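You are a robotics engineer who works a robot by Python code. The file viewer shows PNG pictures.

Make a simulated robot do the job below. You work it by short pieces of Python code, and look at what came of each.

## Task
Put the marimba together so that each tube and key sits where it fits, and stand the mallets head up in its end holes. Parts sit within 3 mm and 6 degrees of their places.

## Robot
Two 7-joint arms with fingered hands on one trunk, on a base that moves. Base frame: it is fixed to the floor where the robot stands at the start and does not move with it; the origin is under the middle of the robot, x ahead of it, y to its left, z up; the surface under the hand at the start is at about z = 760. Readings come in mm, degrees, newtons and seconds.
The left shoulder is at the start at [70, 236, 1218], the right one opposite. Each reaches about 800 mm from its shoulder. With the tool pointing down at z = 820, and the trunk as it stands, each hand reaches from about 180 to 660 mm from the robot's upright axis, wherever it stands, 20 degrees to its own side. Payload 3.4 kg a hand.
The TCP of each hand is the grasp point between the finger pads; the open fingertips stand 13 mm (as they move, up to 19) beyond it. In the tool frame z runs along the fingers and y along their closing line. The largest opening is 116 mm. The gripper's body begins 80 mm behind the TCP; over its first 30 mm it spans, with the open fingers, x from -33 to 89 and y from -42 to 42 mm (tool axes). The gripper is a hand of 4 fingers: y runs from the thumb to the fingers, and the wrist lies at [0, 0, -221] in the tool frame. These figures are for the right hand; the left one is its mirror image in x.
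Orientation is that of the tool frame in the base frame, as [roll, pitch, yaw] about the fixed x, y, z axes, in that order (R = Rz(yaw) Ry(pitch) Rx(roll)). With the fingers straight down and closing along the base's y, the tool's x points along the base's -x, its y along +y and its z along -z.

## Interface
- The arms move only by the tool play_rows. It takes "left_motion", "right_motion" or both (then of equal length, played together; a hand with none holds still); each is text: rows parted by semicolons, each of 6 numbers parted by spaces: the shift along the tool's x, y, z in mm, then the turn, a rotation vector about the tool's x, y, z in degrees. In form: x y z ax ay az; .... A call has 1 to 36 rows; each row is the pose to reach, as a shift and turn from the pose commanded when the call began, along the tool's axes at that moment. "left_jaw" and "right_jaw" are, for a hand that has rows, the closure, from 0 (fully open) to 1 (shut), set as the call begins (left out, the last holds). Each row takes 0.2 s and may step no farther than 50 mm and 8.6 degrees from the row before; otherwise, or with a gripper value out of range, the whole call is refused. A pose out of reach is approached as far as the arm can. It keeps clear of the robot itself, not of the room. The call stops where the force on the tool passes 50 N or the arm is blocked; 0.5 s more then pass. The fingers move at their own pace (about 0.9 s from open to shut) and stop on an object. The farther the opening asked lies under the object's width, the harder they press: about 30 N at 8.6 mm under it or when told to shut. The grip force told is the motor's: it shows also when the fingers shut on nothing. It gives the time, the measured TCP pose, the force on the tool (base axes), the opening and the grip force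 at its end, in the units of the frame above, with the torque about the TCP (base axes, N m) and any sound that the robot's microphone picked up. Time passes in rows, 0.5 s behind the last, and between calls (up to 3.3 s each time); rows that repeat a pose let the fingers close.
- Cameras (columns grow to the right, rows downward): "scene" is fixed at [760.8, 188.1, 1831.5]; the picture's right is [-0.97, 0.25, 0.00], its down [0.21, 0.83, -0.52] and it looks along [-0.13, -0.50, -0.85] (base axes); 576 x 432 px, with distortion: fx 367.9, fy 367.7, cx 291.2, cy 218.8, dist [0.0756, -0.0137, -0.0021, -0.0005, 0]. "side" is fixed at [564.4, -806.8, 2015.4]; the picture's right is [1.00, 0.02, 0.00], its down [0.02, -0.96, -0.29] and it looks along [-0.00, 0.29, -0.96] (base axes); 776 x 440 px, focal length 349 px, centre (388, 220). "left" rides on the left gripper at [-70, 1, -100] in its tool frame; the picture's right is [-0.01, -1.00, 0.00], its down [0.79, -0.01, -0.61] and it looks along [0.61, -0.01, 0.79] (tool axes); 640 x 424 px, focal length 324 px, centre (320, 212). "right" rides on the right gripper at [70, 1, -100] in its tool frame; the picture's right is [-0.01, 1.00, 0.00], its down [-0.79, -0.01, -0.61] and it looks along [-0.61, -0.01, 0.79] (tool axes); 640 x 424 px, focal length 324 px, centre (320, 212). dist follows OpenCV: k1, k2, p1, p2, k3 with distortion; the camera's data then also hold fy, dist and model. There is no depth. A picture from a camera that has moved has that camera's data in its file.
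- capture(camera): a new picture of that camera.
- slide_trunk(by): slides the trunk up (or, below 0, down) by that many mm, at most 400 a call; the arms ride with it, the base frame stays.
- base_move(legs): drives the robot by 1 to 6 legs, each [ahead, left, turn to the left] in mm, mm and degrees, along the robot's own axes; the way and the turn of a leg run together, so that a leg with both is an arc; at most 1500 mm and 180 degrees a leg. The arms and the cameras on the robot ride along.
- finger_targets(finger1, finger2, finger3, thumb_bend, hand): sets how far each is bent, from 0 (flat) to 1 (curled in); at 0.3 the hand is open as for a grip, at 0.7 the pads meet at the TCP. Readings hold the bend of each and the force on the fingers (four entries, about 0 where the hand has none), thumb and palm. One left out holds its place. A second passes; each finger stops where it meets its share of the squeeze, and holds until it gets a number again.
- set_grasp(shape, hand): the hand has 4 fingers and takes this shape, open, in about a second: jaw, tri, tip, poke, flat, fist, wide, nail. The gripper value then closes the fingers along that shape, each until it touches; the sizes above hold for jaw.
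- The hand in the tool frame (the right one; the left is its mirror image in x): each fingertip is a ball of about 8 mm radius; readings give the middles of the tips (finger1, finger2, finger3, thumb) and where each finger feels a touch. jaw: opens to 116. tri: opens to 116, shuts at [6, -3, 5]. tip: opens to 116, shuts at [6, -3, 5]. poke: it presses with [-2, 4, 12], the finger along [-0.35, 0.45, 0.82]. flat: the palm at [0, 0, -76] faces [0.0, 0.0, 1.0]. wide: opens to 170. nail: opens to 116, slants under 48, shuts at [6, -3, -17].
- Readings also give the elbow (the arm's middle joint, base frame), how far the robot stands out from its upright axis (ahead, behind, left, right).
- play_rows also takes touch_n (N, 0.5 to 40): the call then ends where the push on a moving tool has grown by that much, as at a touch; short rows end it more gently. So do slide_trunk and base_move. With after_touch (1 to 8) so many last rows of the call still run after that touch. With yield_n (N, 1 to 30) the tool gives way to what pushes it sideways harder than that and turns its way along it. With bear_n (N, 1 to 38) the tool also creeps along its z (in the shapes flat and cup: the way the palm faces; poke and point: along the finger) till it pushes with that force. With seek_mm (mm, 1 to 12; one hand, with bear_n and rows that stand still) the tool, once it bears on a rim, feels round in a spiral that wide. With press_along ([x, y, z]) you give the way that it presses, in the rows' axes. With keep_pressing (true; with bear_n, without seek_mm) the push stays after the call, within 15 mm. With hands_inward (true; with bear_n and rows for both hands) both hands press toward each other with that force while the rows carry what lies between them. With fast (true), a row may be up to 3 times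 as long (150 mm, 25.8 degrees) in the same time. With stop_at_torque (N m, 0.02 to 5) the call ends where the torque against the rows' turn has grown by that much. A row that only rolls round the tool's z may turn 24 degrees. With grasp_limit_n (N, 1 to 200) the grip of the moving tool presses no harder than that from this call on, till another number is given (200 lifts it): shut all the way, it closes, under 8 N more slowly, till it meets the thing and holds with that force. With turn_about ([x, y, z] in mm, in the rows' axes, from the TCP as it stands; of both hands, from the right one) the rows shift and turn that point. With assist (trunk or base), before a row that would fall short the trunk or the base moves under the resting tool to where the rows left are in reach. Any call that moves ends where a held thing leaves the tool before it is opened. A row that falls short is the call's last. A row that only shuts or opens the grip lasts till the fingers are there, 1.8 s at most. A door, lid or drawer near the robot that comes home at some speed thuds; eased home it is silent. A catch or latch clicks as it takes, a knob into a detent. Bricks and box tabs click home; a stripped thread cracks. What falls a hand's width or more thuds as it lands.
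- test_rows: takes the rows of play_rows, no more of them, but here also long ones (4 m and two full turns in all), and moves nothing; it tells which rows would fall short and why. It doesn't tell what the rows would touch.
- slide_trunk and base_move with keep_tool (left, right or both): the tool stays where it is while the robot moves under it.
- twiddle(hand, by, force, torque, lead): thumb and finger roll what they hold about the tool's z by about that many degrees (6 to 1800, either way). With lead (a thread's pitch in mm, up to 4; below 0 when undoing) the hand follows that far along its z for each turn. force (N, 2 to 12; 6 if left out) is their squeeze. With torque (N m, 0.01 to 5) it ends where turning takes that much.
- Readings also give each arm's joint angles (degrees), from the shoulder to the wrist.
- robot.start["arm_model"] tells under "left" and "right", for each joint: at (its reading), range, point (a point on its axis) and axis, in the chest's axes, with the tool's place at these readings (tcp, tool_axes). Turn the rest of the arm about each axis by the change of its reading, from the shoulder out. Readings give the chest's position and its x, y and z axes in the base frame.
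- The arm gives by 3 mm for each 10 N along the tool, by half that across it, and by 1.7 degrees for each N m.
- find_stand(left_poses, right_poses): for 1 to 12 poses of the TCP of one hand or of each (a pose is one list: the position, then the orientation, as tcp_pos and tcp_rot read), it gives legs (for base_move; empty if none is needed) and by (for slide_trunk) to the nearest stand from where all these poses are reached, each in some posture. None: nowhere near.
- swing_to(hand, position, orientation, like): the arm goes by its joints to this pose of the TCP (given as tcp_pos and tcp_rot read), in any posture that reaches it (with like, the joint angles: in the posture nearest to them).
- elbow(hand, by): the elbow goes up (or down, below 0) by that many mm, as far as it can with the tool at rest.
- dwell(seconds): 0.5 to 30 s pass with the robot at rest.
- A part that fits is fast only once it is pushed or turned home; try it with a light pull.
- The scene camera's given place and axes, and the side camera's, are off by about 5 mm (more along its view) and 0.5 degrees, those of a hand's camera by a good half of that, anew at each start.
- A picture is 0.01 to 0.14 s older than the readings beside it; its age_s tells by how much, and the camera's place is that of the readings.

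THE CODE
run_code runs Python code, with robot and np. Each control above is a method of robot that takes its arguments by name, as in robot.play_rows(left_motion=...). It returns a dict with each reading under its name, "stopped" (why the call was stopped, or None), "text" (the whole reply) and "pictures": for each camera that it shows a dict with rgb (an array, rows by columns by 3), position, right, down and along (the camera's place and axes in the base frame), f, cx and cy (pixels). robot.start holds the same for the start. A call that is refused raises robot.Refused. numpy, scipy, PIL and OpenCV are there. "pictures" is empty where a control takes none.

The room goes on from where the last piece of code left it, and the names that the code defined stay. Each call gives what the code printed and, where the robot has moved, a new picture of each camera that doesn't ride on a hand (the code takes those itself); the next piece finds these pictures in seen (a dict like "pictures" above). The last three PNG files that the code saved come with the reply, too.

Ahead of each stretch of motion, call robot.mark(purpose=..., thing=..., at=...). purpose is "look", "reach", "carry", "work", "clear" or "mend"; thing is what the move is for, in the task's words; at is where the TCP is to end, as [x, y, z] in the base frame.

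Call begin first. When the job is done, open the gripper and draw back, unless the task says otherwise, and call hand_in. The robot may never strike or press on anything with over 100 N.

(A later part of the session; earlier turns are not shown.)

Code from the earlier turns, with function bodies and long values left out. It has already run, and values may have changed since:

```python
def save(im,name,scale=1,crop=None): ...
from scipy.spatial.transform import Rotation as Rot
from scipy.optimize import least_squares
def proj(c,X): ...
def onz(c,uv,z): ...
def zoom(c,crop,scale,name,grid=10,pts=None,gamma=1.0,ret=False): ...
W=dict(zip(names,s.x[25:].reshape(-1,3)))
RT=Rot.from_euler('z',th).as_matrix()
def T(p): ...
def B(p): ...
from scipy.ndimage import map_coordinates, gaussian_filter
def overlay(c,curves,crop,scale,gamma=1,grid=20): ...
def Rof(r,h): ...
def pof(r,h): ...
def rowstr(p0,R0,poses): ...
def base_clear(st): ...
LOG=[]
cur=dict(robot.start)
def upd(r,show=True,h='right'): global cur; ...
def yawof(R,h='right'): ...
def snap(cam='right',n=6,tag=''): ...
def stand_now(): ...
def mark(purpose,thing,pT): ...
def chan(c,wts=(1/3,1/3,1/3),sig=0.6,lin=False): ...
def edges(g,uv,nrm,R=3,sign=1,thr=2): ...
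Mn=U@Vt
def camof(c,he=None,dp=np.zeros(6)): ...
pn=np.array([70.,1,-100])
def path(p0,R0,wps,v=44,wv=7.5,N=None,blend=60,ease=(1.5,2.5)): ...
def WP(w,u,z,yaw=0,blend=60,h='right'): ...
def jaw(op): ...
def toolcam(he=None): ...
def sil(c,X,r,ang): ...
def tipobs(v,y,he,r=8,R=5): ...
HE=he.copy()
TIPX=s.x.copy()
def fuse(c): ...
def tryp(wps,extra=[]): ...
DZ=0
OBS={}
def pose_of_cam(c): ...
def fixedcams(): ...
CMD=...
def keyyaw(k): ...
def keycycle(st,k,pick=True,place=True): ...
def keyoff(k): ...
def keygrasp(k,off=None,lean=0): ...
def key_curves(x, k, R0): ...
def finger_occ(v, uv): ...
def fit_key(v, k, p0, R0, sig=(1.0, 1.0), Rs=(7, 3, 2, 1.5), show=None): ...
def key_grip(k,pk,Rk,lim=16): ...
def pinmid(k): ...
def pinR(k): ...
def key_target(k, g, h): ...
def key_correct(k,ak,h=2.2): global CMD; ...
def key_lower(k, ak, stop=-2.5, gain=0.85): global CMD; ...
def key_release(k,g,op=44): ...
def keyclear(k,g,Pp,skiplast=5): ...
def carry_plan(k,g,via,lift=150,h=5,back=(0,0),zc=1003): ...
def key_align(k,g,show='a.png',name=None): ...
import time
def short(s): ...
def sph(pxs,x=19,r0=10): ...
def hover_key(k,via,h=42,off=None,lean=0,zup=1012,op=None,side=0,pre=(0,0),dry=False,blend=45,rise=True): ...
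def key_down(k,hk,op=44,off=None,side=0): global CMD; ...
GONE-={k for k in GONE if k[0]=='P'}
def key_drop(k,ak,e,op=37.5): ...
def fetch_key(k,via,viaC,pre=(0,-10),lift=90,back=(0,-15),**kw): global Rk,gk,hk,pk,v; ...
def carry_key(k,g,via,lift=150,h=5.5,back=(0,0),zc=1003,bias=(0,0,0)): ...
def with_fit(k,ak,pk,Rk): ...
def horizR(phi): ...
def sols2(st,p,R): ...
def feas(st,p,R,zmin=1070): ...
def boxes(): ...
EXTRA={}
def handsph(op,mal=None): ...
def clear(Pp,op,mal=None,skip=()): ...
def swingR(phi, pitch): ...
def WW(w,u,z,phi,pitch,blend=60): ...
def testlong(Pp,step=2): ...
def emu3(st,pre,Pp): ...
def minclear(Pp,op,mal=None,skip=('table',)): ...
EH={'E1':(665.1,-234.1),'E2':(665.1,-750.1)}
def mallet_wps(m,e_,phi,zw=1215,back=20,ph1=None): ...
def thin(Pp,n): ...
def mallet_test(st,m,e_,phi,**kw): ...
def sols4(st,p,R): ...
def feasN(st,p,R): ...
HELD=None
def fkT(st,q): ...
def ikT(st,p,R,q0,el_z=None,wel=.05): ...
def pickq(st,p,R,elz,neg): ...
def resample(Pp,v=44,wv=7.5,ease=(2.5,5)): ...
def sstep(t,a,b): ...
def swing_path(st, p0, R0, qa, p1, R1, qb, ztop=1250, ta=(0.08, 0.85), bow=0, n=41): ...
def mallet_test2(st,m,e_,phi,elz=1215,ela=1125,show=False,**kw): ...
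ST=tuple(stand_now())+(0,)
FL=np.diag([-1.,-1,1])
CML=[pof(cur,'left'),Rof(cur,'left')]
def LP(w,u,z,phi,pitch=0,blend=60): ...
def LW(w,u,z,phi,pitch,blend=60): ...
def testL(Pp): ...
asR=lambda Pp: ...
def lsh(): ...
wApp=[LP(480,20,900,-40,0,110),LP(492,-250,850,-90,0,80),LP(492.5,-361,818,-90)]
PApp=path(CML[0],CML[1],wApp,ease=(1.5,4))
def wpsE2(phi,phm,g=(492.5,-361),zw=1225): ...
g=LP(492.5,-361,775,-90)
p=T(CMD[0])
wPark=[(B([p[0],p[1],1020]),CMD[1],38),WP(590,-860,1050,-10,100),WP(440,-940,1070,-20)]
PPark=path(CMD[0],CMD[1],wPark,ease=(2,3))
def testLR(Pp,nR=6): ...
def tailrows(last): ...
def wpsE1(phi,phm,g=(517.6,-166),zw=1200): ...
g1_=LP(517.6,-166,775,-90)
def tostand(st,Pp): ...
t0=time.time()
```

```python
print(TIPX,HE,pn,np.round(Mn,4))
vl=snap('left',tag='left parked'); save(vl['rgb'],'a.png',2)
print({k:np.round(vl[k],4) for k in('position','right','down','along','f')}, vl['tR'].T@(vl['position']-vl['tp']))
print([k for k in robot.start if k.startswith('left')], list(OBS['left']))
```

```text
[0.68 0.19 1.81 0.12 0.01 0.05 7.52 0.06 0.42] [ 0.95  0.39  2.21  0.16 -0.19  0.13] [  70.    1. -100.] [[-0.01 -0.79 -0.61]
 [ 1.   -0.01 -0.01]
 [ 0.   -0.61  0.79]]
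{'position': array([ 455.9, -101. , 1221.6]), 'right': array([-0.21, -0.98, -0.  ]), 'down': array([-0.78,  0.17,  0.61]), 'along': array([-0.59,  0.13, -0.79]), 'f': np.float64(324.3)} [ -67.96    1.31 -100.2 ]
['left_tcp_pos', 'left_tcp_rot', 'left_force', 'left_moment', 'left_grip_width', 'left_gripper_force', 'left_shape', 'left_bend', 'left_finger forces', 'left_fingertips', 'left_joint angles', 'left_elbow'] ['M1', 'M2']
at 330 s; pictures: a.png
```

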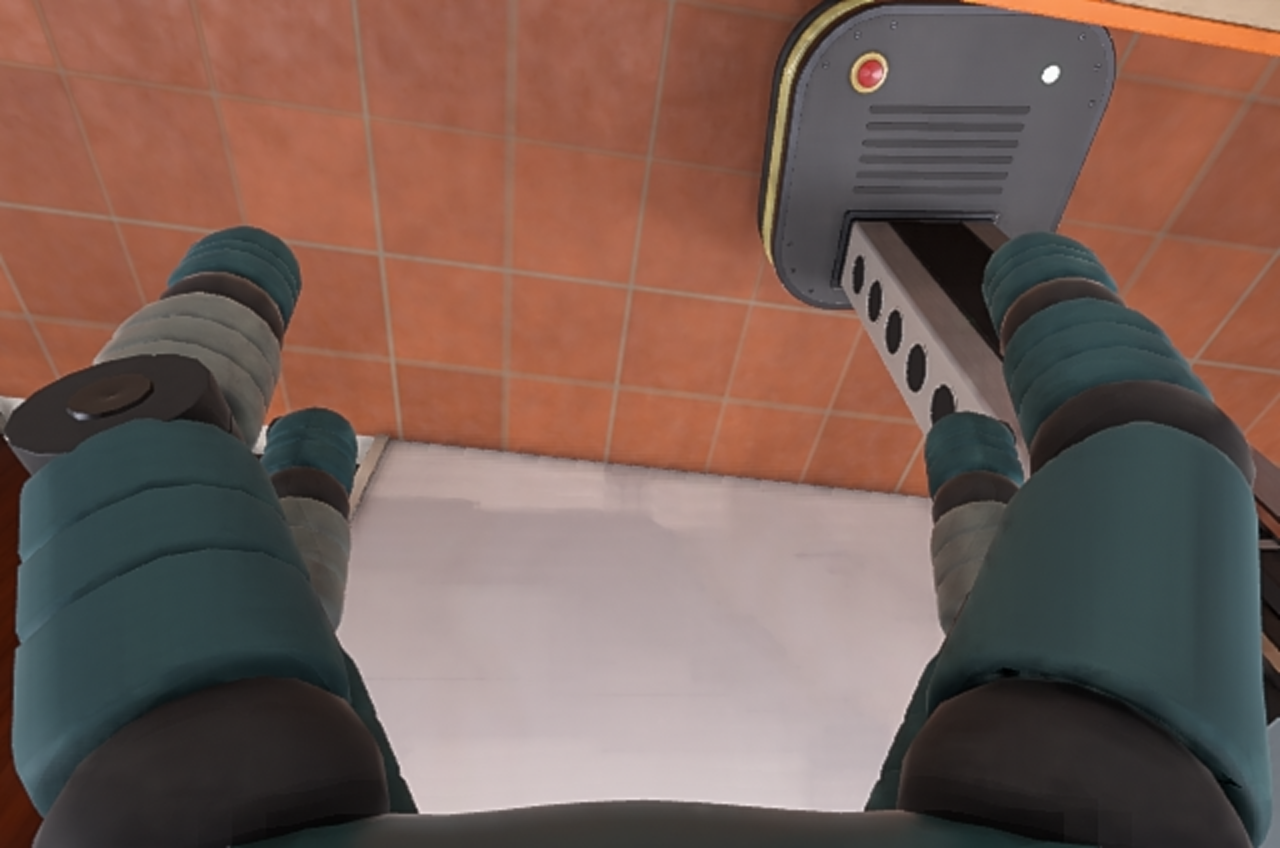

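```python
import inspect
for k,v in cur.items():
    if k not in('pictures','text','arm_model'): print(k,':',v)
print(list(W.keys())); print(GONE); print(EH, ST, DZ, HELD, EXTRA)
print([ (T(a[0]).round(0)) for a in PPark])
print([ (T(a[0]).round(0)) for a in PApp])
print(T(CML[0]),T(CMD[0]))
```

```text
stopped : None
t : 329.5
left_tcp_pos : [389.3, -87.4, 1121.4]
left_tcp_rot : [179.9, 0.0, 167.5]
left_force : [0.0, -0.4, 0.2]
left_mean force : [-0.02, 0.23, -0.16]
left_moment : [-0.03, -0.02, 0.01]
left_grip_width : 116.0
left_gripper_force : 0.0
left_shape : jaw
left_bend : [0.3, 0.3, 0.3, 0.3]
left_finger forces : [0.1, 0.1, 0.0, 0.1, 0.0, 0.0]
left_fingertips : [[-18.4, 65.8, 4.7], [18.8, 65.6, 5.2], [19.2, -65.6, 5.4], [-18.7, -65.9, 5.5]]
left_joint angles : [102.4, 118.3, -70.3, 134.8, -71.6, 115.7, -70.4]
left_elbow : [146.8, 33.3, 1203.0]
right_tcp_pos : [400.4, -880.5, 969.8]
right_tcp_rot : [179.8, 0.1, 160.5]
right_force : [0.2, -0.2, -0.2]
right_mean force : [-0.04, 0.14, -0.23]
right_moment : [0.01, 0.02, 0.03]
right_grip_width : 39.5
right_gripper_force : 0.1
right_shape : jaw
right_bend : [0.57, 0.57, 0.57, 0.56]
right_finger forces : [0.0, 0.0, 0.0, 0.0, 0.0, 0.1]
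right_fingertips : [[19.4, 27.3, 4.2], [-18.6, 26.7, 4.2], [-18.5, -27.0, 4.6], [19.3, -27.5, 3.6]]
right_joint angles : [51.1, 77.1, -52.2, 114.9, -97.4, 92.8, 131.7]
right_elbow : [107.8, -968.8, 1181.1]
right joints allow a turn about the tool's z of : [40.0, -300.0]
trunk travel left (down, up) : [-725.0, 215.0]
robot x, y, heading : [71.6, -452.0, -12.6]
stands out : [462.0, 263.0, 554.0, 567.0]
chest position : [74.3, -452.7, 1217.8]
chest axes : [[0.9762, -0.2169, -0.0012], [0.2169, 0.9762, -0.0001], [0.0012, -0.0002, 1.0]]
['KA1', 'KB1', 'KB2', 'KC1', 'KC2', 'KD1', 'KD2', 'KE1', 'KE2', 'KF1', 'KF2', 'KG1', 'KG2', 'KH1', 'KH2', 'KI1', 'E1', 'E2', 'T1', 'T2', 'T3', 'T4', 'T5', 'T6', 'T7', 'T8', 'T9', 'M1', 'M2', 'H1', 'H2', 'H3', 'H4', 'H5', 'H6', 'H7', 'H8', 'H9', 'KA2', 'KI2', 'PN1', 'PF1', 'PN2', 'PF2', 'PN3', 'PF3', 'PN4', 'PF4', 'PN5', 'PF5', 'PN6', 'PF6', 'PN7', 'PF7', 'PN8', 'PF8', 'PN9', 'PF9']
{'H1', 'H5', 'T3', 'H4', 'KA', 'T8', 'H8', 'KE', 'H3', 'H6', 'H7', 'T1', 'KD', 'T5', 'T6', 'KB', 'T2', 'T9', 'T7', 'T4', 'KG', 'H9', 'KF', 'H2', 'KC', 'KI', 'KH'}
{'E1': (665.1, -234.1), 'E2': (665.1, -750.1)} (np.float64(219.8847121174868), np.float64(-401.3493159044998), np.float64(7.11546871471136), 0) 0 None {}
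[array([ 674., -693.,  980.]), array([ 671., -700., 1009.]), array([ 655., -732., 1027.]), array([ 636., -768., 1034.]), array([ 616., -804., 1040.]), array([ 592., -837., 1046.]), array([ 563., -866., 1052.]), array([ 530., -890., 1058.]), array([ 494., -911., 1063.]), array([ 464., -927., 1067.]), array([ 446., -937., 1069.]), array([ 440., -940., 1070.])]
[array([ 400.,   48., 1110.]), array([ 413.,   43., 1076.]), array([ 426.,   39., 1041.]), array([ 439.,   34., 1007.]), array([452.,  27., 974.]), array([463.,  15., 945.]), array([471.,  -3., 921.]), array([478., -27., 902.]), array([483., -57., 888.]), array([485., -94., 879.]), array([ 487., -134.,  872.]), array([ 489., -173.,  864.]), array([ 490., -207.,  858.]), array([ 491., -236.,  851.]), array([ 492., -278.,  841.]), array([ 492., -315.,  831.]), array([ 492., -340.,  824.]), array([ 492., -356.,  819.]), array([ 493., -361.,  818.])]
[ 395.96   49.05 1121.4 ] [ 674.04 -693.19  969.38]
at 330 s; pictures: none, as the robot has not moved
```

```python
fc=fixedcams()
save(fc['scene']['rgb'],'a.png',2); save(fc['side']['rgb'],'b.png',2,crop=(200,0,600,440))
vl=snap('left'); save(vl['rgb'],'c.png',1.5)
```

```text
at 330 s; pictures: a.png, b.png, c.png
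```

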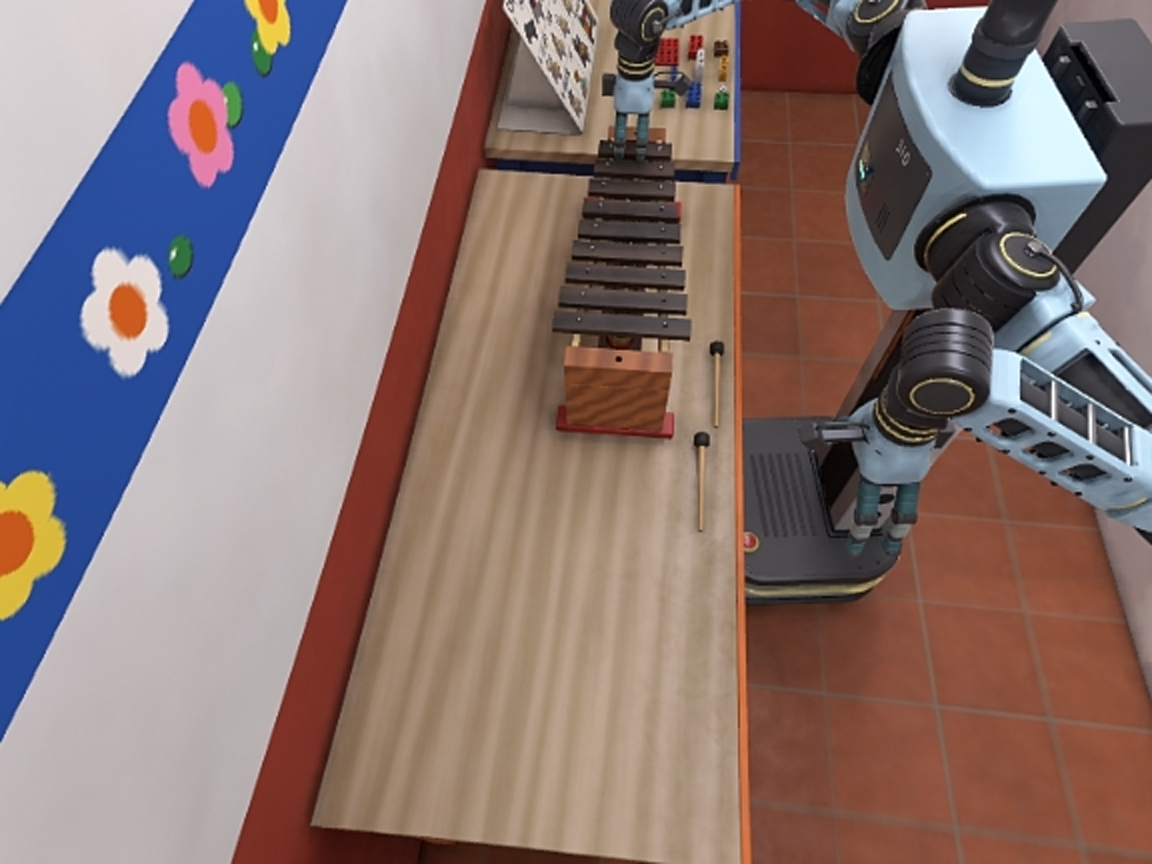

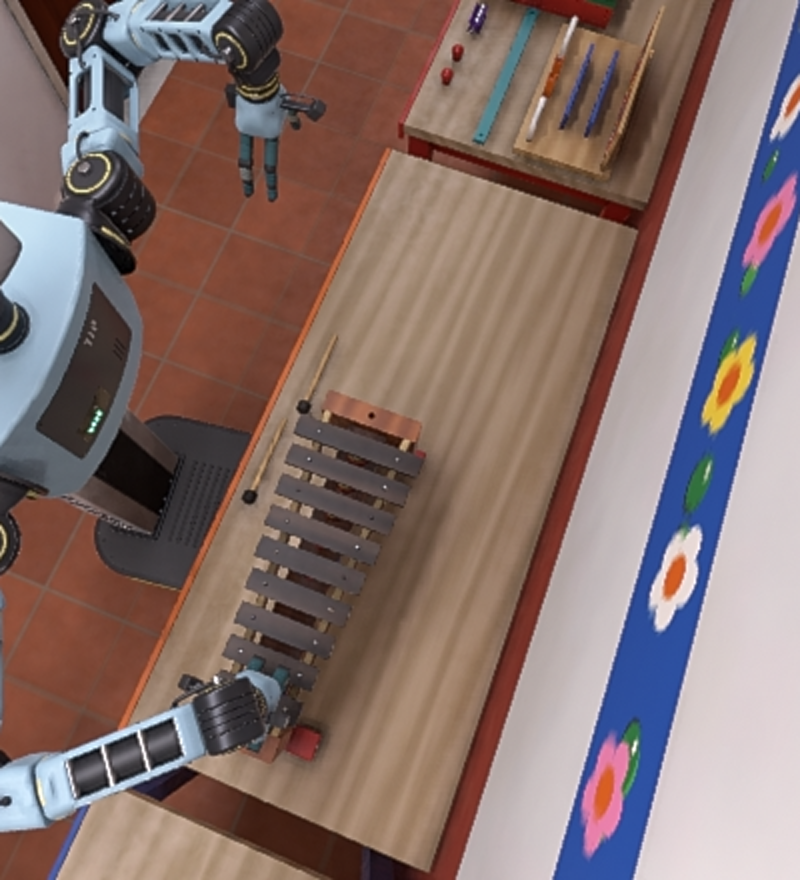

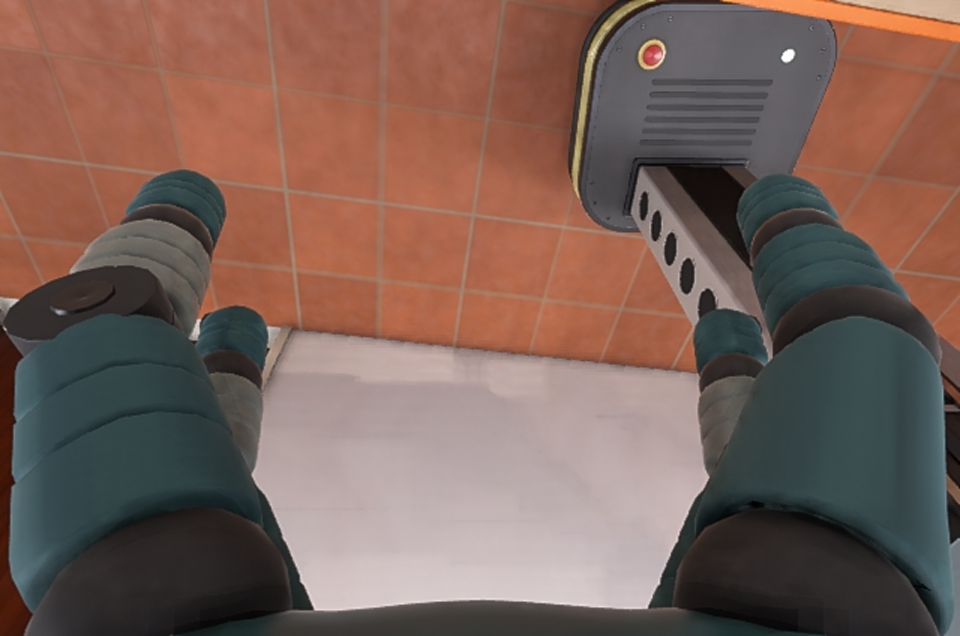

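```python
print(Mn,pn,HE,TIPX)
MnR,pnR,HER=Mn.copy(),pn.copy(),HE.copy()
for v in [vl,dict(robot.start['pictures']['left'],tp=pof(robot.start,'left'),tR=Rof(robot.start,'left'))]:
    Rf=v['tR']@FL; M=np.array([v['right'],v['down'],v['along']]).T
    print(np.round(Rf.T@M,4).T, Rf.T@(np.array(v['position'])-v['tp']), v['f'])
```

```text
[[-0.01 -0.79 -0.61]
 [ 1.   -0.01 -0.01]
 [ 0.   -0.61  0.79]] [  70.    1. -100.] [ 0.95  0.39  2.21  0.16 -0.19  0.13] [0.68 0.19 1.81 0.12 0.01 0.05 7.52 0.06 0.42]
[[ 0.01  1.   -0.  ]
 [-0.79  0.01 -0.61]
 [-0.61  0.01  0.79]] [  67.96   -1.31 -100.2 ] 324.3
[[ 0.01  1.   -0.  ]
 [-0.79  0.   -0.61]
 [-0.61  0.01  0.79]] [  69.48   -1.26 -101.58] 324.3
at 330 s; pictures: none, as the robot has not moved
```

```python
with np.printoptions(precision=4):
    print(MnR.T)
    for v in [vl,dict(robot.start['pictures']['left'],tp=pof(robot.start,'left'),tR=Rof(robot.start,'left'))]:
        Rf=v['tR']@FL; M=np.array([v['right'],v['down'],v['along']]).T; print((Rf.T@M).T)
Ms=[(v['tR']@FL).T@np.array([v['right'],v['down'],v['along']]).T for v in [vl,dict(robot.start['pictures']['left'],tR=Rof(robot.start,'left'))]]
U_,_,Vt_=np.linalg.svd(sum(Ms)); MnL=U_@Vt_; pnL=np.array([70,-1,-100.])
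def useL():
    global Mn,pn,HE
    Mn,pn,HE=MnL,pnL,HEL
def useR():
    global Mn,pn,HE
    Mn,pn,HE=MnR,pnR,HER
HEL=np.zeros(6); useL()
def fittips(v,y,he,Rs=(14,6,3,2),r=7.52,prior=(3,.3)):
    for R_ in Rs:
        ob=tipobs(v,y,he,r,R_)
        def res(x):
            tc=toolcam(x); return np.r_[np.concatenate([((proj(tc,sil(tc,X,r,a))-e)*nr).sum(1) for X,a,e,nr in ob if len(a)])/.5,x[:3]/prior[0],x[3:]/prior[1]]
        s=least_squares(res,he,loss='cauchy',f_scale=1.5); he=s.x
        print(R_,he,[len(o[1]) for o in ob],np.median(np.abs(s.fun[:-6]))*.5)
    return he,ob
he,ob=fittips(vl,66.2,np.zeros(6))
tc=toolcam(he); tc['rgb']=vl['rgb']
a=overlay(tc,[sil(tc,X,7.52,np.linspace(0,360,40)) for X,_,_,_ in ob],(40,80,600,280),2)
save(a,'a.png')
```

```text
[[-0.0103  0.9999  0.0007]
 [-0.7939 -0.0077 -0.608 ]
 [-0.6079 -0.0068  0.794 ]]
[[ 0.0081  0.9999 -0.0014]
 [-0.794   0.0055 -0.6079]
 [-0.6079  0.0061  0.794 ]]
[[ 0.0066  1.     -0.0013]
 [-0.7932  0.0045 -0.6089]
 [-0.6089  0.005   0.7932]]
14 [-3.74  2.6   3.61  0.67 -0.21  0.53] [24, 24, 24, 24] 0.30709357664005943
6 [-4.78  1.2   2.58  0.26  0.22  0.19] [24, 24, 24, 24] 0.21129864595978506
3 [-4.55  1.1   2.7   0.22  0.11  0.17] [24, 24, 24, 24] 0.172224925964146
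2 [-4.58  1.12  2.68  0.23  0.12  0.17] [24, 24, 24, 24] 0.18066209739327121
at 330 s; pictures: a.png
```

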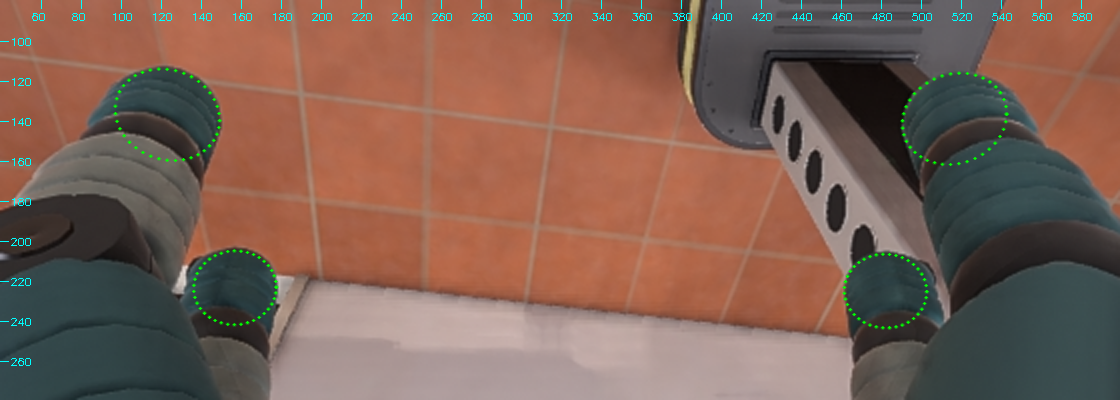

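```python
HEL=he.copy(); useL()
def snapL(n=6,tag=''):
    v=snap('left',n,tag); v['tR']=v['tR']@FL; v['tips']=v['tips']*[-1,-1,1]; return v
def phiof(R):
    Rm=RT.T@R@FL; y=Rm[:,1]; phi=np.degrees(np.arctan2(-y[0],y[1]))-180; phi=(phi+180)%360-180
    h=np.array([np.cos(np.radians(phi)),np.sin(np.radians(phi)),0]); z=Rm[:,2]
    return np.array([phi,np.degrees(np.arctan2(z@h,-z[2])),np.degrees(np.arcsin(y[2]))])
print(phiof(LP(0,0,0,-50,30)[1]),phiof(CML[1]))
def updL(r):
    upd(r,False)
    print('t %.1f'%r['t'],'stop:',r['stopped'],'| L tcp(T)',T(pof(r,'left')),'phi,pitch,roll',phiof(Rof(r,'left')),'| F',T(r['left_force']),'open',r['left_grip_width'],'grip',r['left_gripper_force'],r['left_finger forces'],'| q',np.round(r['left_joint angles']).astype(int),r.get('sound',''))
    return r
def playL(Pp,PR=None,test=True,**kw):
    global CML,CMD
    a=dict(left_motion=rowstr(CML[0],CML[1],Pp))
    if PR is not None: a['right_motion']=rowstr(CMD[0],CMD[1],PR)
    if test:
        t=robot.test_rows(**a)['text'].split('\n')[0]
        if 'every row' not in t: print('NOT RUN:',len(Pp),t); return None
    r=updL(robot.play_rows(**a,**kw))
    if r['stopped'] or any(k in kw for k in('bear_n','yield_n','seek_mm')):
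        print('   (wanted',T(Pp[-1][0]),')'); CML=[pof(r,'left'),Rof(r,'left')]
        if PR is not None: CMD=[pof(r,'right'),Rof(r,'right')]
    else:
        CML=[Pp[-1][0],Pp[-1][1]]; print('   read - commanded',T(pof(r,'left')-CML[0]),T(Rot.from_matrix(Rof(r,'left')@CML[1].T).as_rotvec(degrees=True)))
        if PR is not None: CMD=[PR[-1][0],PR[-1][1]]; print('   right',T(pof(r,'right')),T(r['right_force']))
    extra=[l for l in r['text'].split('\n') if not l.startswith(('left','right','t:','trunk','robot x','stands','chest'))]
    if extra: print('   ',extra)
    return r
print('red wall foot',[T(onz(fc['scene'],uv,0)) for uv in [(375,44),(420,48)]])
print(T(W['M1']),T(W['M2']),T(W['E1']),T(W['E2']))
wA1=[LP(474,10,930,-45,1,80),LP(517.6,-160,850,-88,3,30),LP(517.6,-166,822,-90,3)]
PA1=path(CML[0],CML[1],wA1,ease=(2,4))
sh=lsh()
for p,R in PA1: print(T(p).round(0),phiof(R).round(0),np.linalg.norm(T(p-221*R[:,2])-sh).round(0))
print(minclear(asR(PA1[:6]),116),minclear(asR(PA1[6:]),60),testL(PA1))
wPk=[WP(674,-693,1030,0,30),WP(504,-820,1080,0)]
PPk=path(CMD[0],CMD[1],wPk,N=len(PA1),ease=(2,4)); print(len(PPk),len(PA1)); print(clear(PPk,39))
print(robot.test_rows(left_motion=rowstr(CML[0],CML[1],PA1),right_motion=rowstr(CMD[0],CMD[1],PPk))['text'])
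```

```text
[-50.  30.   0.] [ 7.22  0.   -0.1 ]
red wall foot [array([  243.95, -2309.82,     0.  ]), array([  -99.84, -2278.26,     0.  ])]
[ 517.59 -208.87  774.27] [ 491.98 -404.02  775.25] [ 665.14 -234.1   947.46] [ 665.14 -750.09  947.35]
[ 399.   48. 1115.] [ 5.  0. -0.] 278.0
[ 407.   44. 1095.] [-0.  0. -0.] 271.0
[ 418.   38. 1068.] [-7.  0.  0.] 265.0
[ 429.   33. 1042.] [-15.   0.   0.] 262.0
[ 439.   27. 1015.] [-22.   1.   0.] 262.0
[450.  21. 989.] [-29.   1.   0.] 265.0
[460.  12. 965.] [-36.   1.   0.] 268.0
[469.  -0. 945.] [-44.   1.   0.] 270.0
[478. -19. 924.] [-51.   1.   0.] 272.0
[487. -43. 906.] [-58.   2.   0.] 274.0
[495. -71. 892.] [-65.   2.   0.] 275.0
[502. -99. 879.] [-73.   2.   0.] 279.0
[ 509. -128.  865.] [-80.   3.   0.] 287.0
[ 514. -145.  856.] [-86.   3.   0.] 293.0
[ 517. -158.  842.] [-89.   3.  -0.] 302.0
[ 518. -165.  827.] [-90.   3.   0.] 311.0
[ 518. -166.  822.] [-90.   3.   0.] 314.0
221.06451236788882 24.506897395773883 ok
17 17
[ 674. -693.  974.] wrist [ 674. -694. 1195.] L 365  0 finger-keyI
[ 674. -693.  989.] wrist [ 674. -694. 1210.] L 365  11 finger-keyI
[ 674. -693. 1008.] wrist [ 673. -694. 1229.] L 364  30 finger-keyI
[ 667. -698. 1025.] wrist [ 667. -698. 1246.] L 360  47 finger-keyI
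[ 654. -708. 1036.] wrist [ 654. -708. 1257.] L 351  57 finger-keyI
[ 639. -719. 1040.] wrist [ 639. -719. 1261.] L 340  61 finger-keyI
[ 624. -730. 1045.] wrist [ 624. -730. 1266.] L 329  66 finger-keyI
[ 609. -741. 1049.] wrist [ 609. -741. 1270.] L 320  71 finger-keyI
[ 594. -753. 1053.] wrist [ 594. -753. 1274.] L 311  77 finger-keyI
[ 579. -764. 1058.] wrist [ 579. -764. 1279.] L 304  84 finger-keyI
[ 564. -775. 1062.] wrist [ 564. -775. 1283.] L 297  94 finger-keyI
[ 549. -786. 1067.] wrist [ 549. -786. 1288.] L 292  106 finger-keyI
[ 534. -798. 1071.] wrist [ 534. -798. 1292.] L 288  119 finger-rails
[ 521. -807. 1075.] wrist [ 521. -807. 1296.] L 285  130 finger-rails
[ 512. -814. 1078.] wrist [ 512. -814. 1299.] L 284  139 finger-rails
[ 506. -819. 1079.] wrist [ 506. -819. 1300.] L 283  144 finger-rails
[ 504. -820. 1080.] wrist [ 504. -820. 1301.] L 283  146 finger-rails
every row is in reach
left fingertips at the last pose, as now bent (base frame): [[486.0, -370.0, 819.0], [499.0, -334.0, 817.0], [375.0, -290.0, 817.0], [362.0, -326.0, 819.0]]
right fingertips at the last pose, as now bent (base frame): [[190.0, -909.0, 1077.0], [226.0, -922.0, 1077.0], [208.0, -973.0, 1077.0], [172.0, -960.0, 1077.0]]
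at 330 s; pictures: scene, side
```

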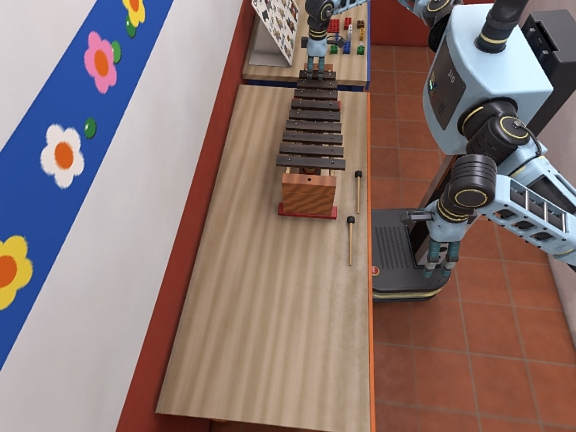

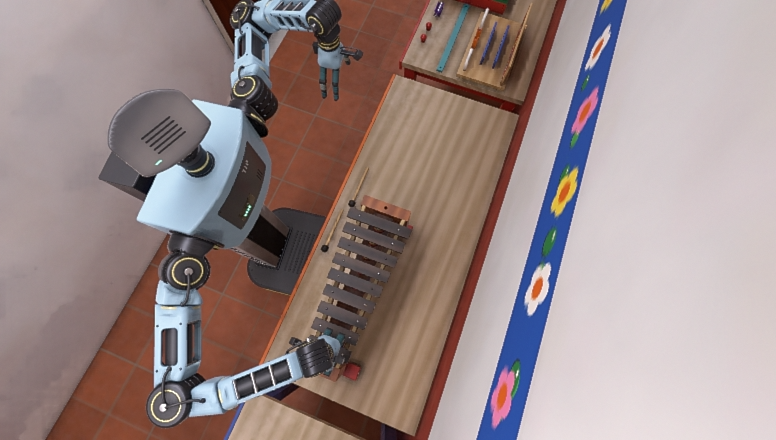

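```python
mark('reach','first mallet',(517.6,-166,822))
r=playL(PA1,PPk,left_jaw=jaw(34))
vM1=snapL(tag='M1hover'); save(vM1['rgb'],'a.png',1.5)
print(r['left_fingertips'])
```

```text
t 334.2 stop: None | L tcp(T) [ 516.52 -165.24  823.5 ] phi,pitch,roll [-89.79   3.2    0.1 ] | F [-0.73 -0.05 -0.2 ] open 33.4 grip 0.1 [0.1, 0.0, 0.0, 0.0, 0.0, 0.0] | q [  67   63 -102  128 -118   69 -117] 
   read - commanded [-1.08  0.76  1.5 ] [-0.2   0.1   0.21]
   right [ 505.56 -818.21 1081.  ] [ 1.18 -0.32  0.1 ]
[[-19.3, 25.0, 4.3], [19.3, 24.8, 5.3], [20.0, -25.3, 4.6], [-18.6, -25.2, 5.0]]
at 334 s; pictures: scene, side, a.png
```

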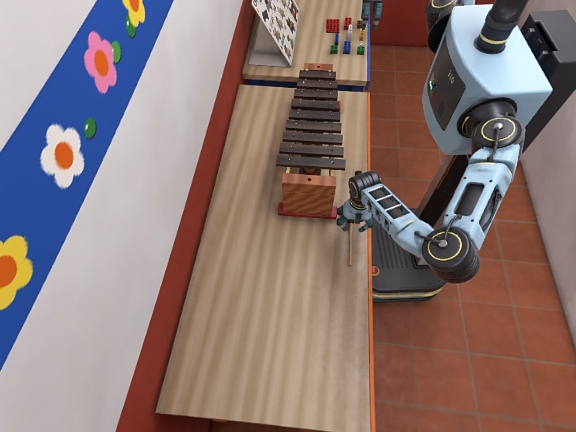

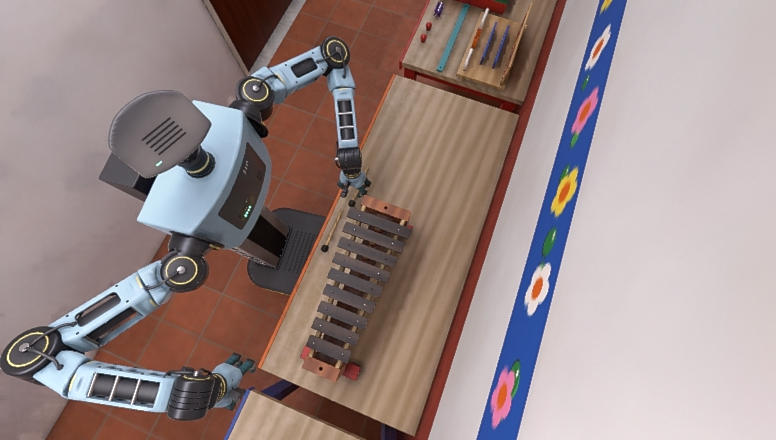

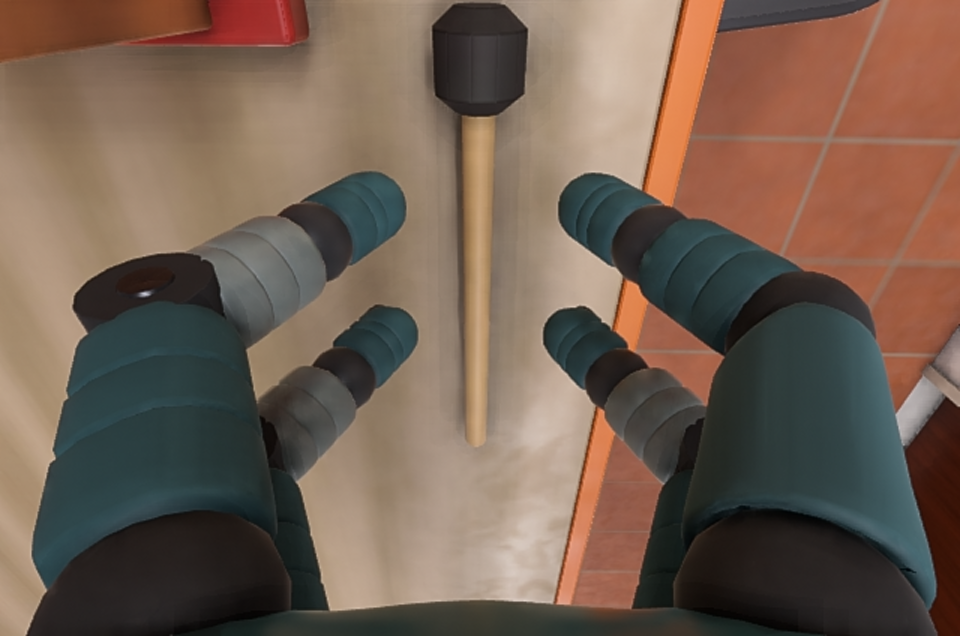

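```python
he2,ob=fittips(vM1,25.1+.3,HEL.copy(),Rs=(4,3,2))
def camL(v,he=None):
    p2,R2,Rm=fuse(v); return camof(dict(v,tp=(v['tp']+p2)/2,tR=Rm),he)
c=camL(vM1); print(T(pose_of_cam(c)[0]))
def woodg(v,sig=.6):
    a=v['rgb'].astype(float)+8; return gaussian_filter((a[...,0]-a[...,2])/(a[...,0]+a[...,2])*400,sig)
g=chan(vM1); gw=woodg(vM1)
for y in (85,110,140,170,200,230,260,285):
    uv=np.array([[319-10+ (y-85)*.012,y],[319+10-(y-85)*.03,y]]); 
    e,ok,b=edges(gw,uv,np.array([[1.,0],[-1,0]]),5,1,2)
    m=e.mean(0); zz=762+12.5-8.5*np.clip((T(onz(c,m,771))[1]+208.9)/165,0,1); X=T(onz(c,m,zz)); d=(B(X)-c['position'])@c['along']
    print(y,e[:,0],ok,X,'dia %.2f'%((e[1,0]-e[0,0])*d/324.3))
zoom(vM1,(270,0,370,100),8,'a.png',gamma=.6); zoom(vM1,(290,270,350,310),12,'b.png')
```

```text
4 [-5.05 -0.13 -0.38 -0.05  0.98 -0.13] [24, 24, 24, 24] 0.15373395600319742
3 [-5.   -0.05 -0.34 -0.01  0.95 -0.12] [24, 24, 24, 24] 0.1599334481186017
2 [-5.   -0.05 -0.35 -0.01  0.95 -0.12] [24, 24, 24, 24] 0.15957617080520364
[ 516.15 -165.16  823.19]
85 [306.3  330.32] [ True  True] [ 517.03 -191.01  773.55] dia 10.64
110 [306.64 328.95] [ True  True] [ 517.21 -179.81  772.97] dia 10.35
140 [307.37 328.5 ] [ True  True] [ 517.08 -164.9   772.21] dia 10.38
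170 [307.67 327.53] [ True  True] [ 517.17 -148.1   771.36] dia 10.38
200 [308.48 326.66] [ True  True] [ 517.11 -129.03  770.4 ] dia 10.15
230 [308.08 325.68] [ True  True] [ 517.44 -107.2   769.33] dia 10.54
260 [309.44 324.25] [ True  True] [517.39 -81.97 768.1 ] dia 9.56
285 [309.56 324.21] [ True  True] [517.3  -57.76 766.94] dia 10.11
at 334 s; pictures: a.png, b.png
```

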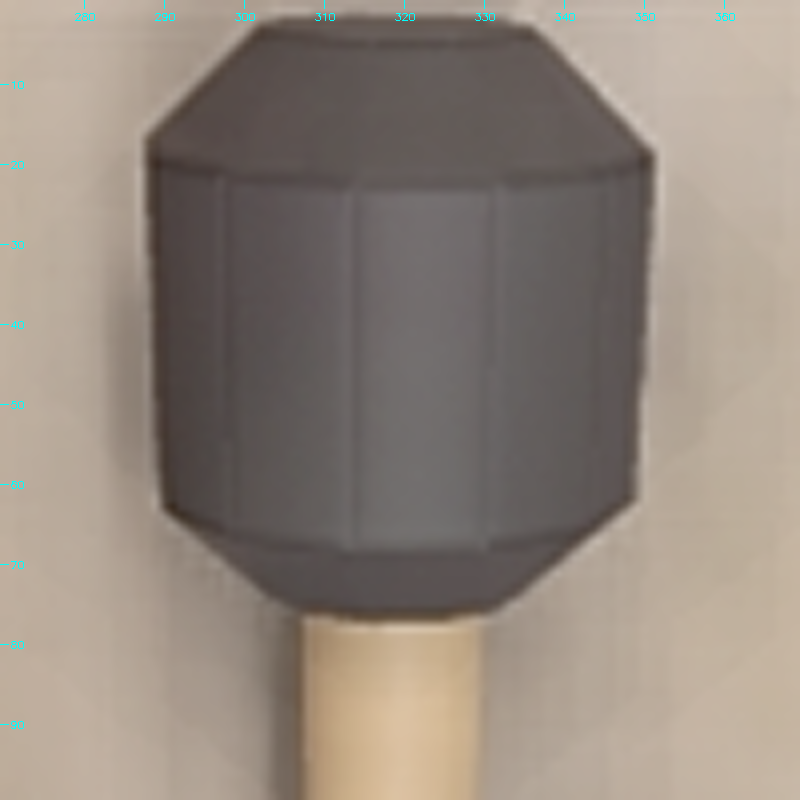

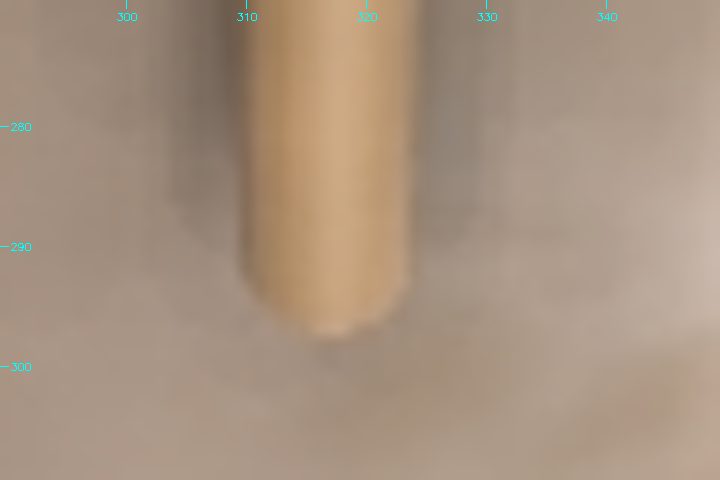

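```python
def jointfit(vs,he,show=True):
    x=np.r_[he,np.zeros(len(vs)),7.52]
    for R_ in (3,2):
        obs=[tipobs(v,y+x[6+i],x[:6],x[-1],R_) for i,(v,y) in enumerate(vs)]
        def res(x):
            tc=toolcam(x[:6]); o=[]
            for i,ob in enumerate(obs):
                for X,a,e,nr in ob:
                    if len(a):
                        X2=X.copy(); X2[1]=np.sign(X[1])*(vs[i][1]+x[6+i]); o.append(((proj(tc,sil(tc,X2,x[-1],a))-e)*nr).sum(1)/.8)
            return np.r_[np.concatenate(o),x[:3]/3,x[3:6]/.3,x[6:-1]/.4,(x[-1]-7.52)/.1]
        s=least_squares(res,x,loss='soft_l1',f_scale=2); x=s.x
    if show: print(x,np.median(np.abs(s.fun))*.8, np.sqrt(np.diag(np.linalg.inv(s.jac.T@s.jac)))[:6])
    return x
xj=jointfit([(vl,65.9),(vM1,25.1)],HEL.copy())
HEL=xj[:6].copy(); useL()
c=camL(vM1)
# mallet model: axis from head centre H toward the foot, rings (s along the axis, radius)
def ringpts(H,ax,s,r,a):
    e1=np.cross(ax,[0,0,1.]) if abs(ax[2])<.9 else np.cross(ax,[1.,0,0]); e1/=np.linalg.norm(e1); e2=np.cross(e1,ax)
    a=np.radians(np.asarray(a,float)); return H+s*ax+r*(np.cos(a)[...,None]*e1+np.sin(a)[...,None]*e2)
obsM=[('cl',(287.5,17.0)),('cr',(350.8,18.5)),('dl',(289.3,62.5)),('dr',(348.6,61.3))]
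for k,uv in obsM: print(k,T(onz(c,uv,775.)))
print('foot end top',T(onz(c,(317,297.6),762+9.6)),'foot end sides',T(onz(c,(309.5,291),766.8)),T(onz(c,(323.6,291),766.8)))
print('head end',T(onz(c,(319,1.2),775+7)),T(onz(c,(318,76.5),775+7)))
g=chan(vM1,(0,.3,.7))
for y in (82,90,110,140,170,200,230,260,285):
    uv=np.array([[307.2+(y-85)*.0125,y],[329.2-(y-85)*.028,y]]); e,ok,b=edges(chan(vM1,(1,0,0),.5),uv,np.array([[1.,0],[-1,0]]),2,1,1)
    m=e.mean(0); zz=762+13-8.2*np.clip((T(onz(c,m,771))[1]+208.9)/165,0,1); X=T(onz(c,m,zz)); d=(B(X)-c['position'])@c['along']
    print(y,e[:,0],ok,X,'dia %.2f'%((e[1,0]-e[0,0])*d/324.3))
print(T(pose_of_cam(c)[0]))
```

```text
[-4.45 -0.34  1.81 -0.23  0.27 -0.05  0.8   0.07  7.55] 0.21510331856453124 [0.29 0.23 0.45 0.09 0.19 0.05]
cl [ 529.6  -217.21  775.  ]
cr [ 504.45 -216.99  775.  ]
dl [ 529.56 -200.61  775.  ]
dr [ 504.37 -201.35  775.  ]
foot end top [516.78 -50.29 771.6 ] foot end sides [522.06 -51.6  766.8 ] [512.15 -51.64 766.8 ]
head end [ 517.19 -222.72  782.  ] [ 517.34 -196.53  782.  ]
82 [307.53 329.48] [ True  True] [ 517.07 -192.69  774.16] dia 9.69
90 [307.57 329.31] [ True  True] [ 517.07 -189.25  773.99] dia 9.73
110 [307.86 328.53] [ True  True] [ 517.09 -180.21  773.54] dia 9.60
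140 [308.71 327.45] [ True  True] [ 517.02 -165.31  772.8 ] dia 9.22
170 [309.06 326.47] [ True  True] [ 517.04 -148.53  771.98] dia 9.10
200 [309.5  325.47] [ True  True] [ 517.04 -129.5   771.05] dia 8.91
230 [309.52 325.27] [ True  True] [ 516.93 -107.75  770.01] dia 9.43
260 [310.43 324.35] [ True  True] [516.74 -82.64 768.82] dia 8.97
285 [310.74 323.53] [ True  True] [516.75 -58.57 767.7 ] dia 8.81
[ 516.15 -165.16  823.19]
at 334 s; pictures: none, as the robot has not moved
```

```python
mark('reach','first mallet',(517.8,-166,777))
Pd=path(CML[0],CML[1],[LP(517.8,-166,777,-90,3)],v=18,ease=(1,2.5)); print(len(Pd))
r=playL(Pd)
vg0=snapL(3)
if not r['stopped'] and abs(r['left_force'][2])<3:
    r=playL([(CML[0],CML[1])],left_jaw=1.0,grasp_limit_n=14)
vg1=snapL(tag='M1grip'); save(vg0['rgb'],'a.png',1.2); save(vg1['rgb'],'b.png',1.5); print(r['left_fingertips'], r['text'])
```

```text
5
t 335.5 stop: None | L tcp(T) [ 517.58 -164.33  778.9 ] phi,pitch,roll [-89.8   3.2   0.2] | F [-1.31  0.38 -0.5 ] open 33.4 grip 0.1 [0.0, 0.0, 0.1, 0.1, 0.0, 0.1] | q [  63   60 -104  121 -122   64 -117] 
   read - commanded [-0.22  1.67  1.9 ] [-0.2  0.2  0.2]
t 337.6 stop: None | L tcp(T) [ 517.18 -165.    783.5 ] phi,pitch,roll [-89.78   3.2    0.  ] | F [-0.42  0.59 12.1 ] open 6.1 grip 4.9 [8.0, 8.9, 8.0, 0.0, 9.2, 0.1] | q [  63   60 -104  122 -122   64 -117] 
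   read - commanded [-0.62  1.    6.5 ] [-0.2  -0.    0.22]
[[-18.7, 5.3, 1.9], [18.1, 4.7, 1.8], [19.0, -5.0, 2.1], [-19.5, -4.9, 1.9]] t: 337.6
left_tcp_pos: [431.2, -329.8, 783.5]
left_tcp_rot: [-180.0, 3.2, 70.5]
left_force: [-0.2, 0.7, 12.1]
left_mean force: [0.0, 0.17, 2.74]
left_moment: [-0.03, 0.03, 0.02]
left_grip_width: 6.1
left_gripper_force: 4.9
left_shape: jaw
left_bend: [0.72, 0.72, 0.72, 0.77]
left_finger forces: [8.0, 8.9, 8.0, 0.0, 9.2, 0.1]
left_fingertips: [[-18.7, 5.3, 1.9], [18.1, 4.7, 1.8], [19.0, -5.0, 2.1], [-19.5, -4.9, 1.9]]
left_touch: [[-19.9, 2.1, 6.9], [18.9, 1.7, 7.3], [18.4, -2.4, 7.2], [-17.7, -3.3, 7.0]]
left_joint angles: [63.0, 60.0, -104.0, 121.7, -121.8, 64.2, -117.3]
left_elbow: [377.2, -49.8, 1137.3]
right_tcp_pos: [197.4, -941.7, 1080.9]
right_tcp_rot: [179.7, 0.1, 160.5]
right_force: [0.3, 0.7, 1.2]
right_mean force: [-0.14, 0.1, -0.21]
right_moment: [0.03, 0.03, -0.03]
right_grip_width: 39.4
right_gripper_force: 0.1
right_shape: jaw
right_bend: [0.57, 0.57, 0.57, 0.56]
right_finger forces: [0.0, 0.0, 0.0, 0.1, 0.0, 0.1]
right_fingertips: [[19.4, 27.3, 4.2], [-18.6, 26.7, 4.2], [-18.5, -27.0, 4.6], [19.3, -27.5, 3.6]]
right_joint angles: [66.4, 132.8, -57.7, 134.0, -68.5, 88.9, 102.4]
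right_elbow: [-104.1, -877.3, 1298.8]
left joints allow a turn about the tool's z of: [60.0, -300.0]
trunk travel left (down, up): [-725.0, 215.0]
robot x, y, heading: [71.6, -452.0, -12.6]
stands out: [377.0, 263.0, 525.0, 527.0]
chest position: [73.8, -453.3, 1216.2]
chest axes: [[0.9762, -0.2169, -0.0003], [0.2169, 0.9762, 0.0009], [0.0001, -0.0009, 1.0]]
at 338 s; pictures: scene, side, a.png, b.png
```

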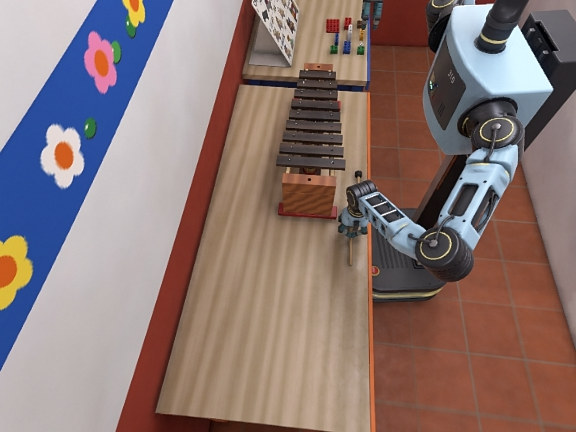

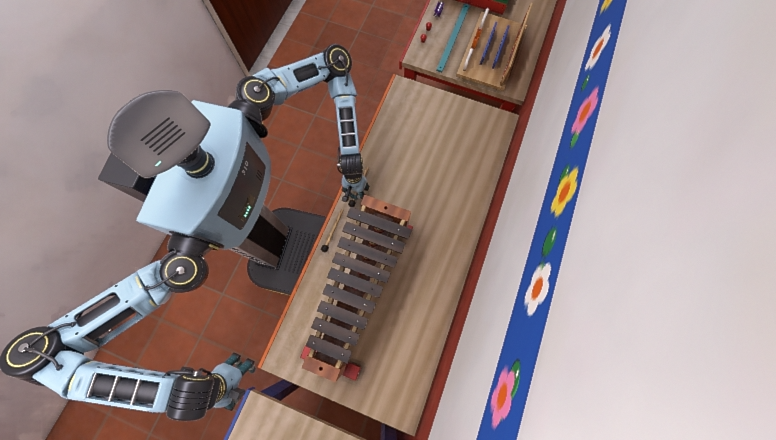

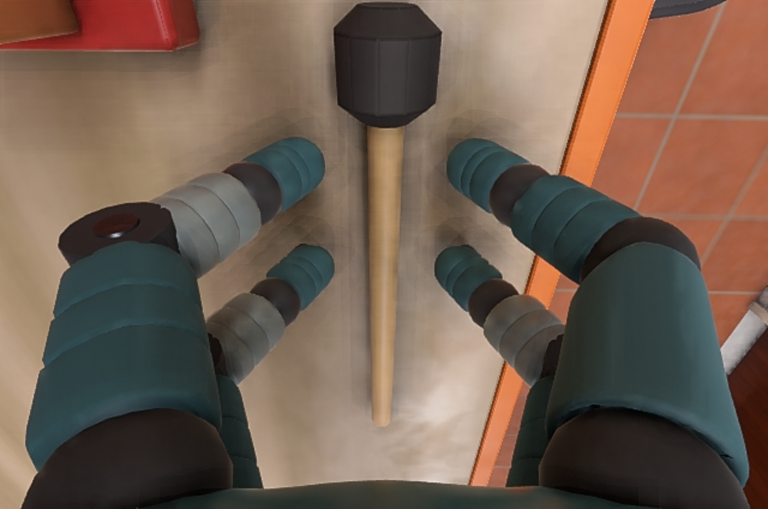

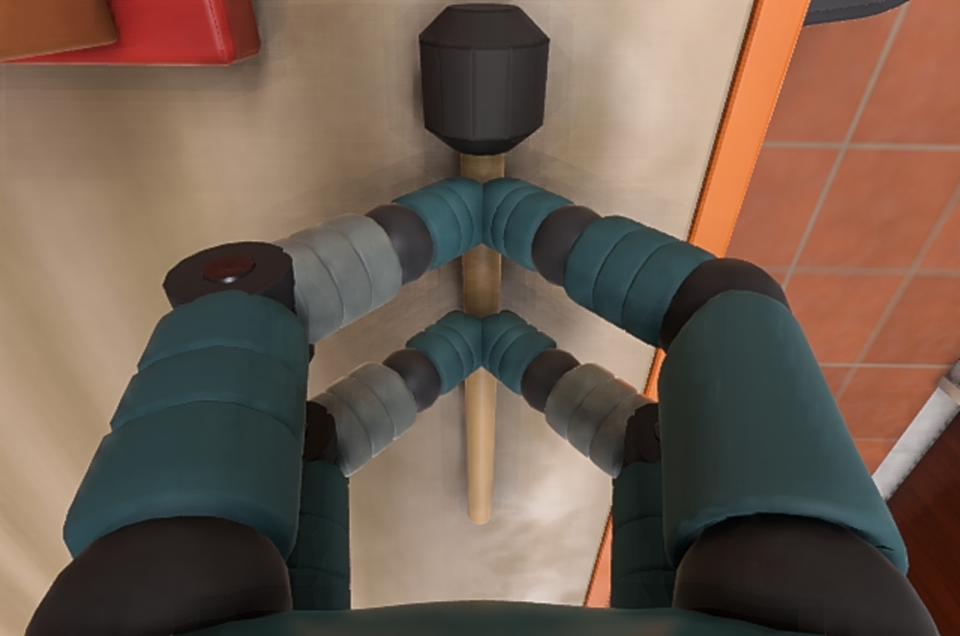

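```python
for L in LOG:
    if L.get('right_gripper_force',0)>1: print(round(L['t']),L['right_grip_width'],L['right_gripper_force'],np.array(L['right_fingertips']).__abs__().mean(0),L['right_finger forces'][:3],L['right_force'][2]) if round(L['t'])%3==0 else None
zoom(vg0,(265,0,380,120),7,'a.png',gamma=.6); zoom(vg1,(265,0,380,120),7,'b.png',gamma=.6)
```

```text
12 12.6 14.8 [19.23 13.9   4.18] [12.1, 12.5, 12.1] -0.5
15 12.7 15.0 [19.4  13.08  3.93] [17.9, 14.5, 17.1] 0.1
18 12.8 15.1 [19.48 13.1   3.95] [18.1, 14.5, 19.0] -0.4
24 12.5 15.1 [18.95 11.83  2.98] [17.7, 16.2, 21.5] -0.3
39 21.1 5.5 [19.02 17.25  4.03] [5.2, 4.6, 6.1] -0.2
66 21.3 10.2 [19.02 15.97  3.83] [8.2, 7.4, 8.1] -0.7
72 20.8 9.6 [18.92 15.38  3.58] [9.7, 8.7, 10.4] -0.7
81 10.3 10.5 [19.52 10.02  3.  ] [11.1, 9.4, 11.0] 0.1
87 10.6 10.3 [19.3   9.47  3.15] [11.3, 9.9, 11.7] -0.2
99 17.2 10.5 [18.62 14.6   4.12] [7.9, 8.9, 7.6] 0.0
105 17.3 10.0 [18.97 14.32  3.7 ] [9.0, 10.7, 10.2] 0.7
123 16.5 9.7 [19.4  13.4   3.15] [9.3, 8.9, 10.0] 0.6
126 16.1 10.0 [19.43 13.05  3.38] [9.7, 9.8, 11.1] -0.1
138 6.9 9.5 [19.05  6.85  1.98] [8.2, 7.0, 9.7] -0.5
162 34.5 16.0 [18.48 22.12  3.03] [12.0, 12.5, 12.8] -0.4
174 33.6 16.0 [18.45 22.45  4.  ] [13.3, 13.0, 13.0] 0.1
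180 33.7 15.8 [18.45 22.45  4.  ] [13.1, 12.9, 13.0] -0.3
210 25.7 9.5 [19.23 17.73  3.38] [6.9, 6.3, 6.9] 0.1
249 31.0 15.8 [18.88 21.95  4.1 ] [14.2, 13.7, 13.8] 1.9
252 30.9 16.0 [18.88 21.95  4.1 ] [13.8, 14.1, 14.7] -1.5
267 32.1 16.1 [19.12 21.85  4.15] [13.4, 12.6, 12.4] -1.3
279 32.0 15.8 [18.85 21.95  4.08] [14.0, 13.5, 13.7] -0.1
285 32.0 15.9 [18.85 21.95  4.08] [14.1, 13.5, 13.3] -0.8
327 30.8 15.8 [18.92 21.93  3.75] [13.8, 13.4, 13.3] -1.3
at 338 s; pictures: a.png, b.png
```

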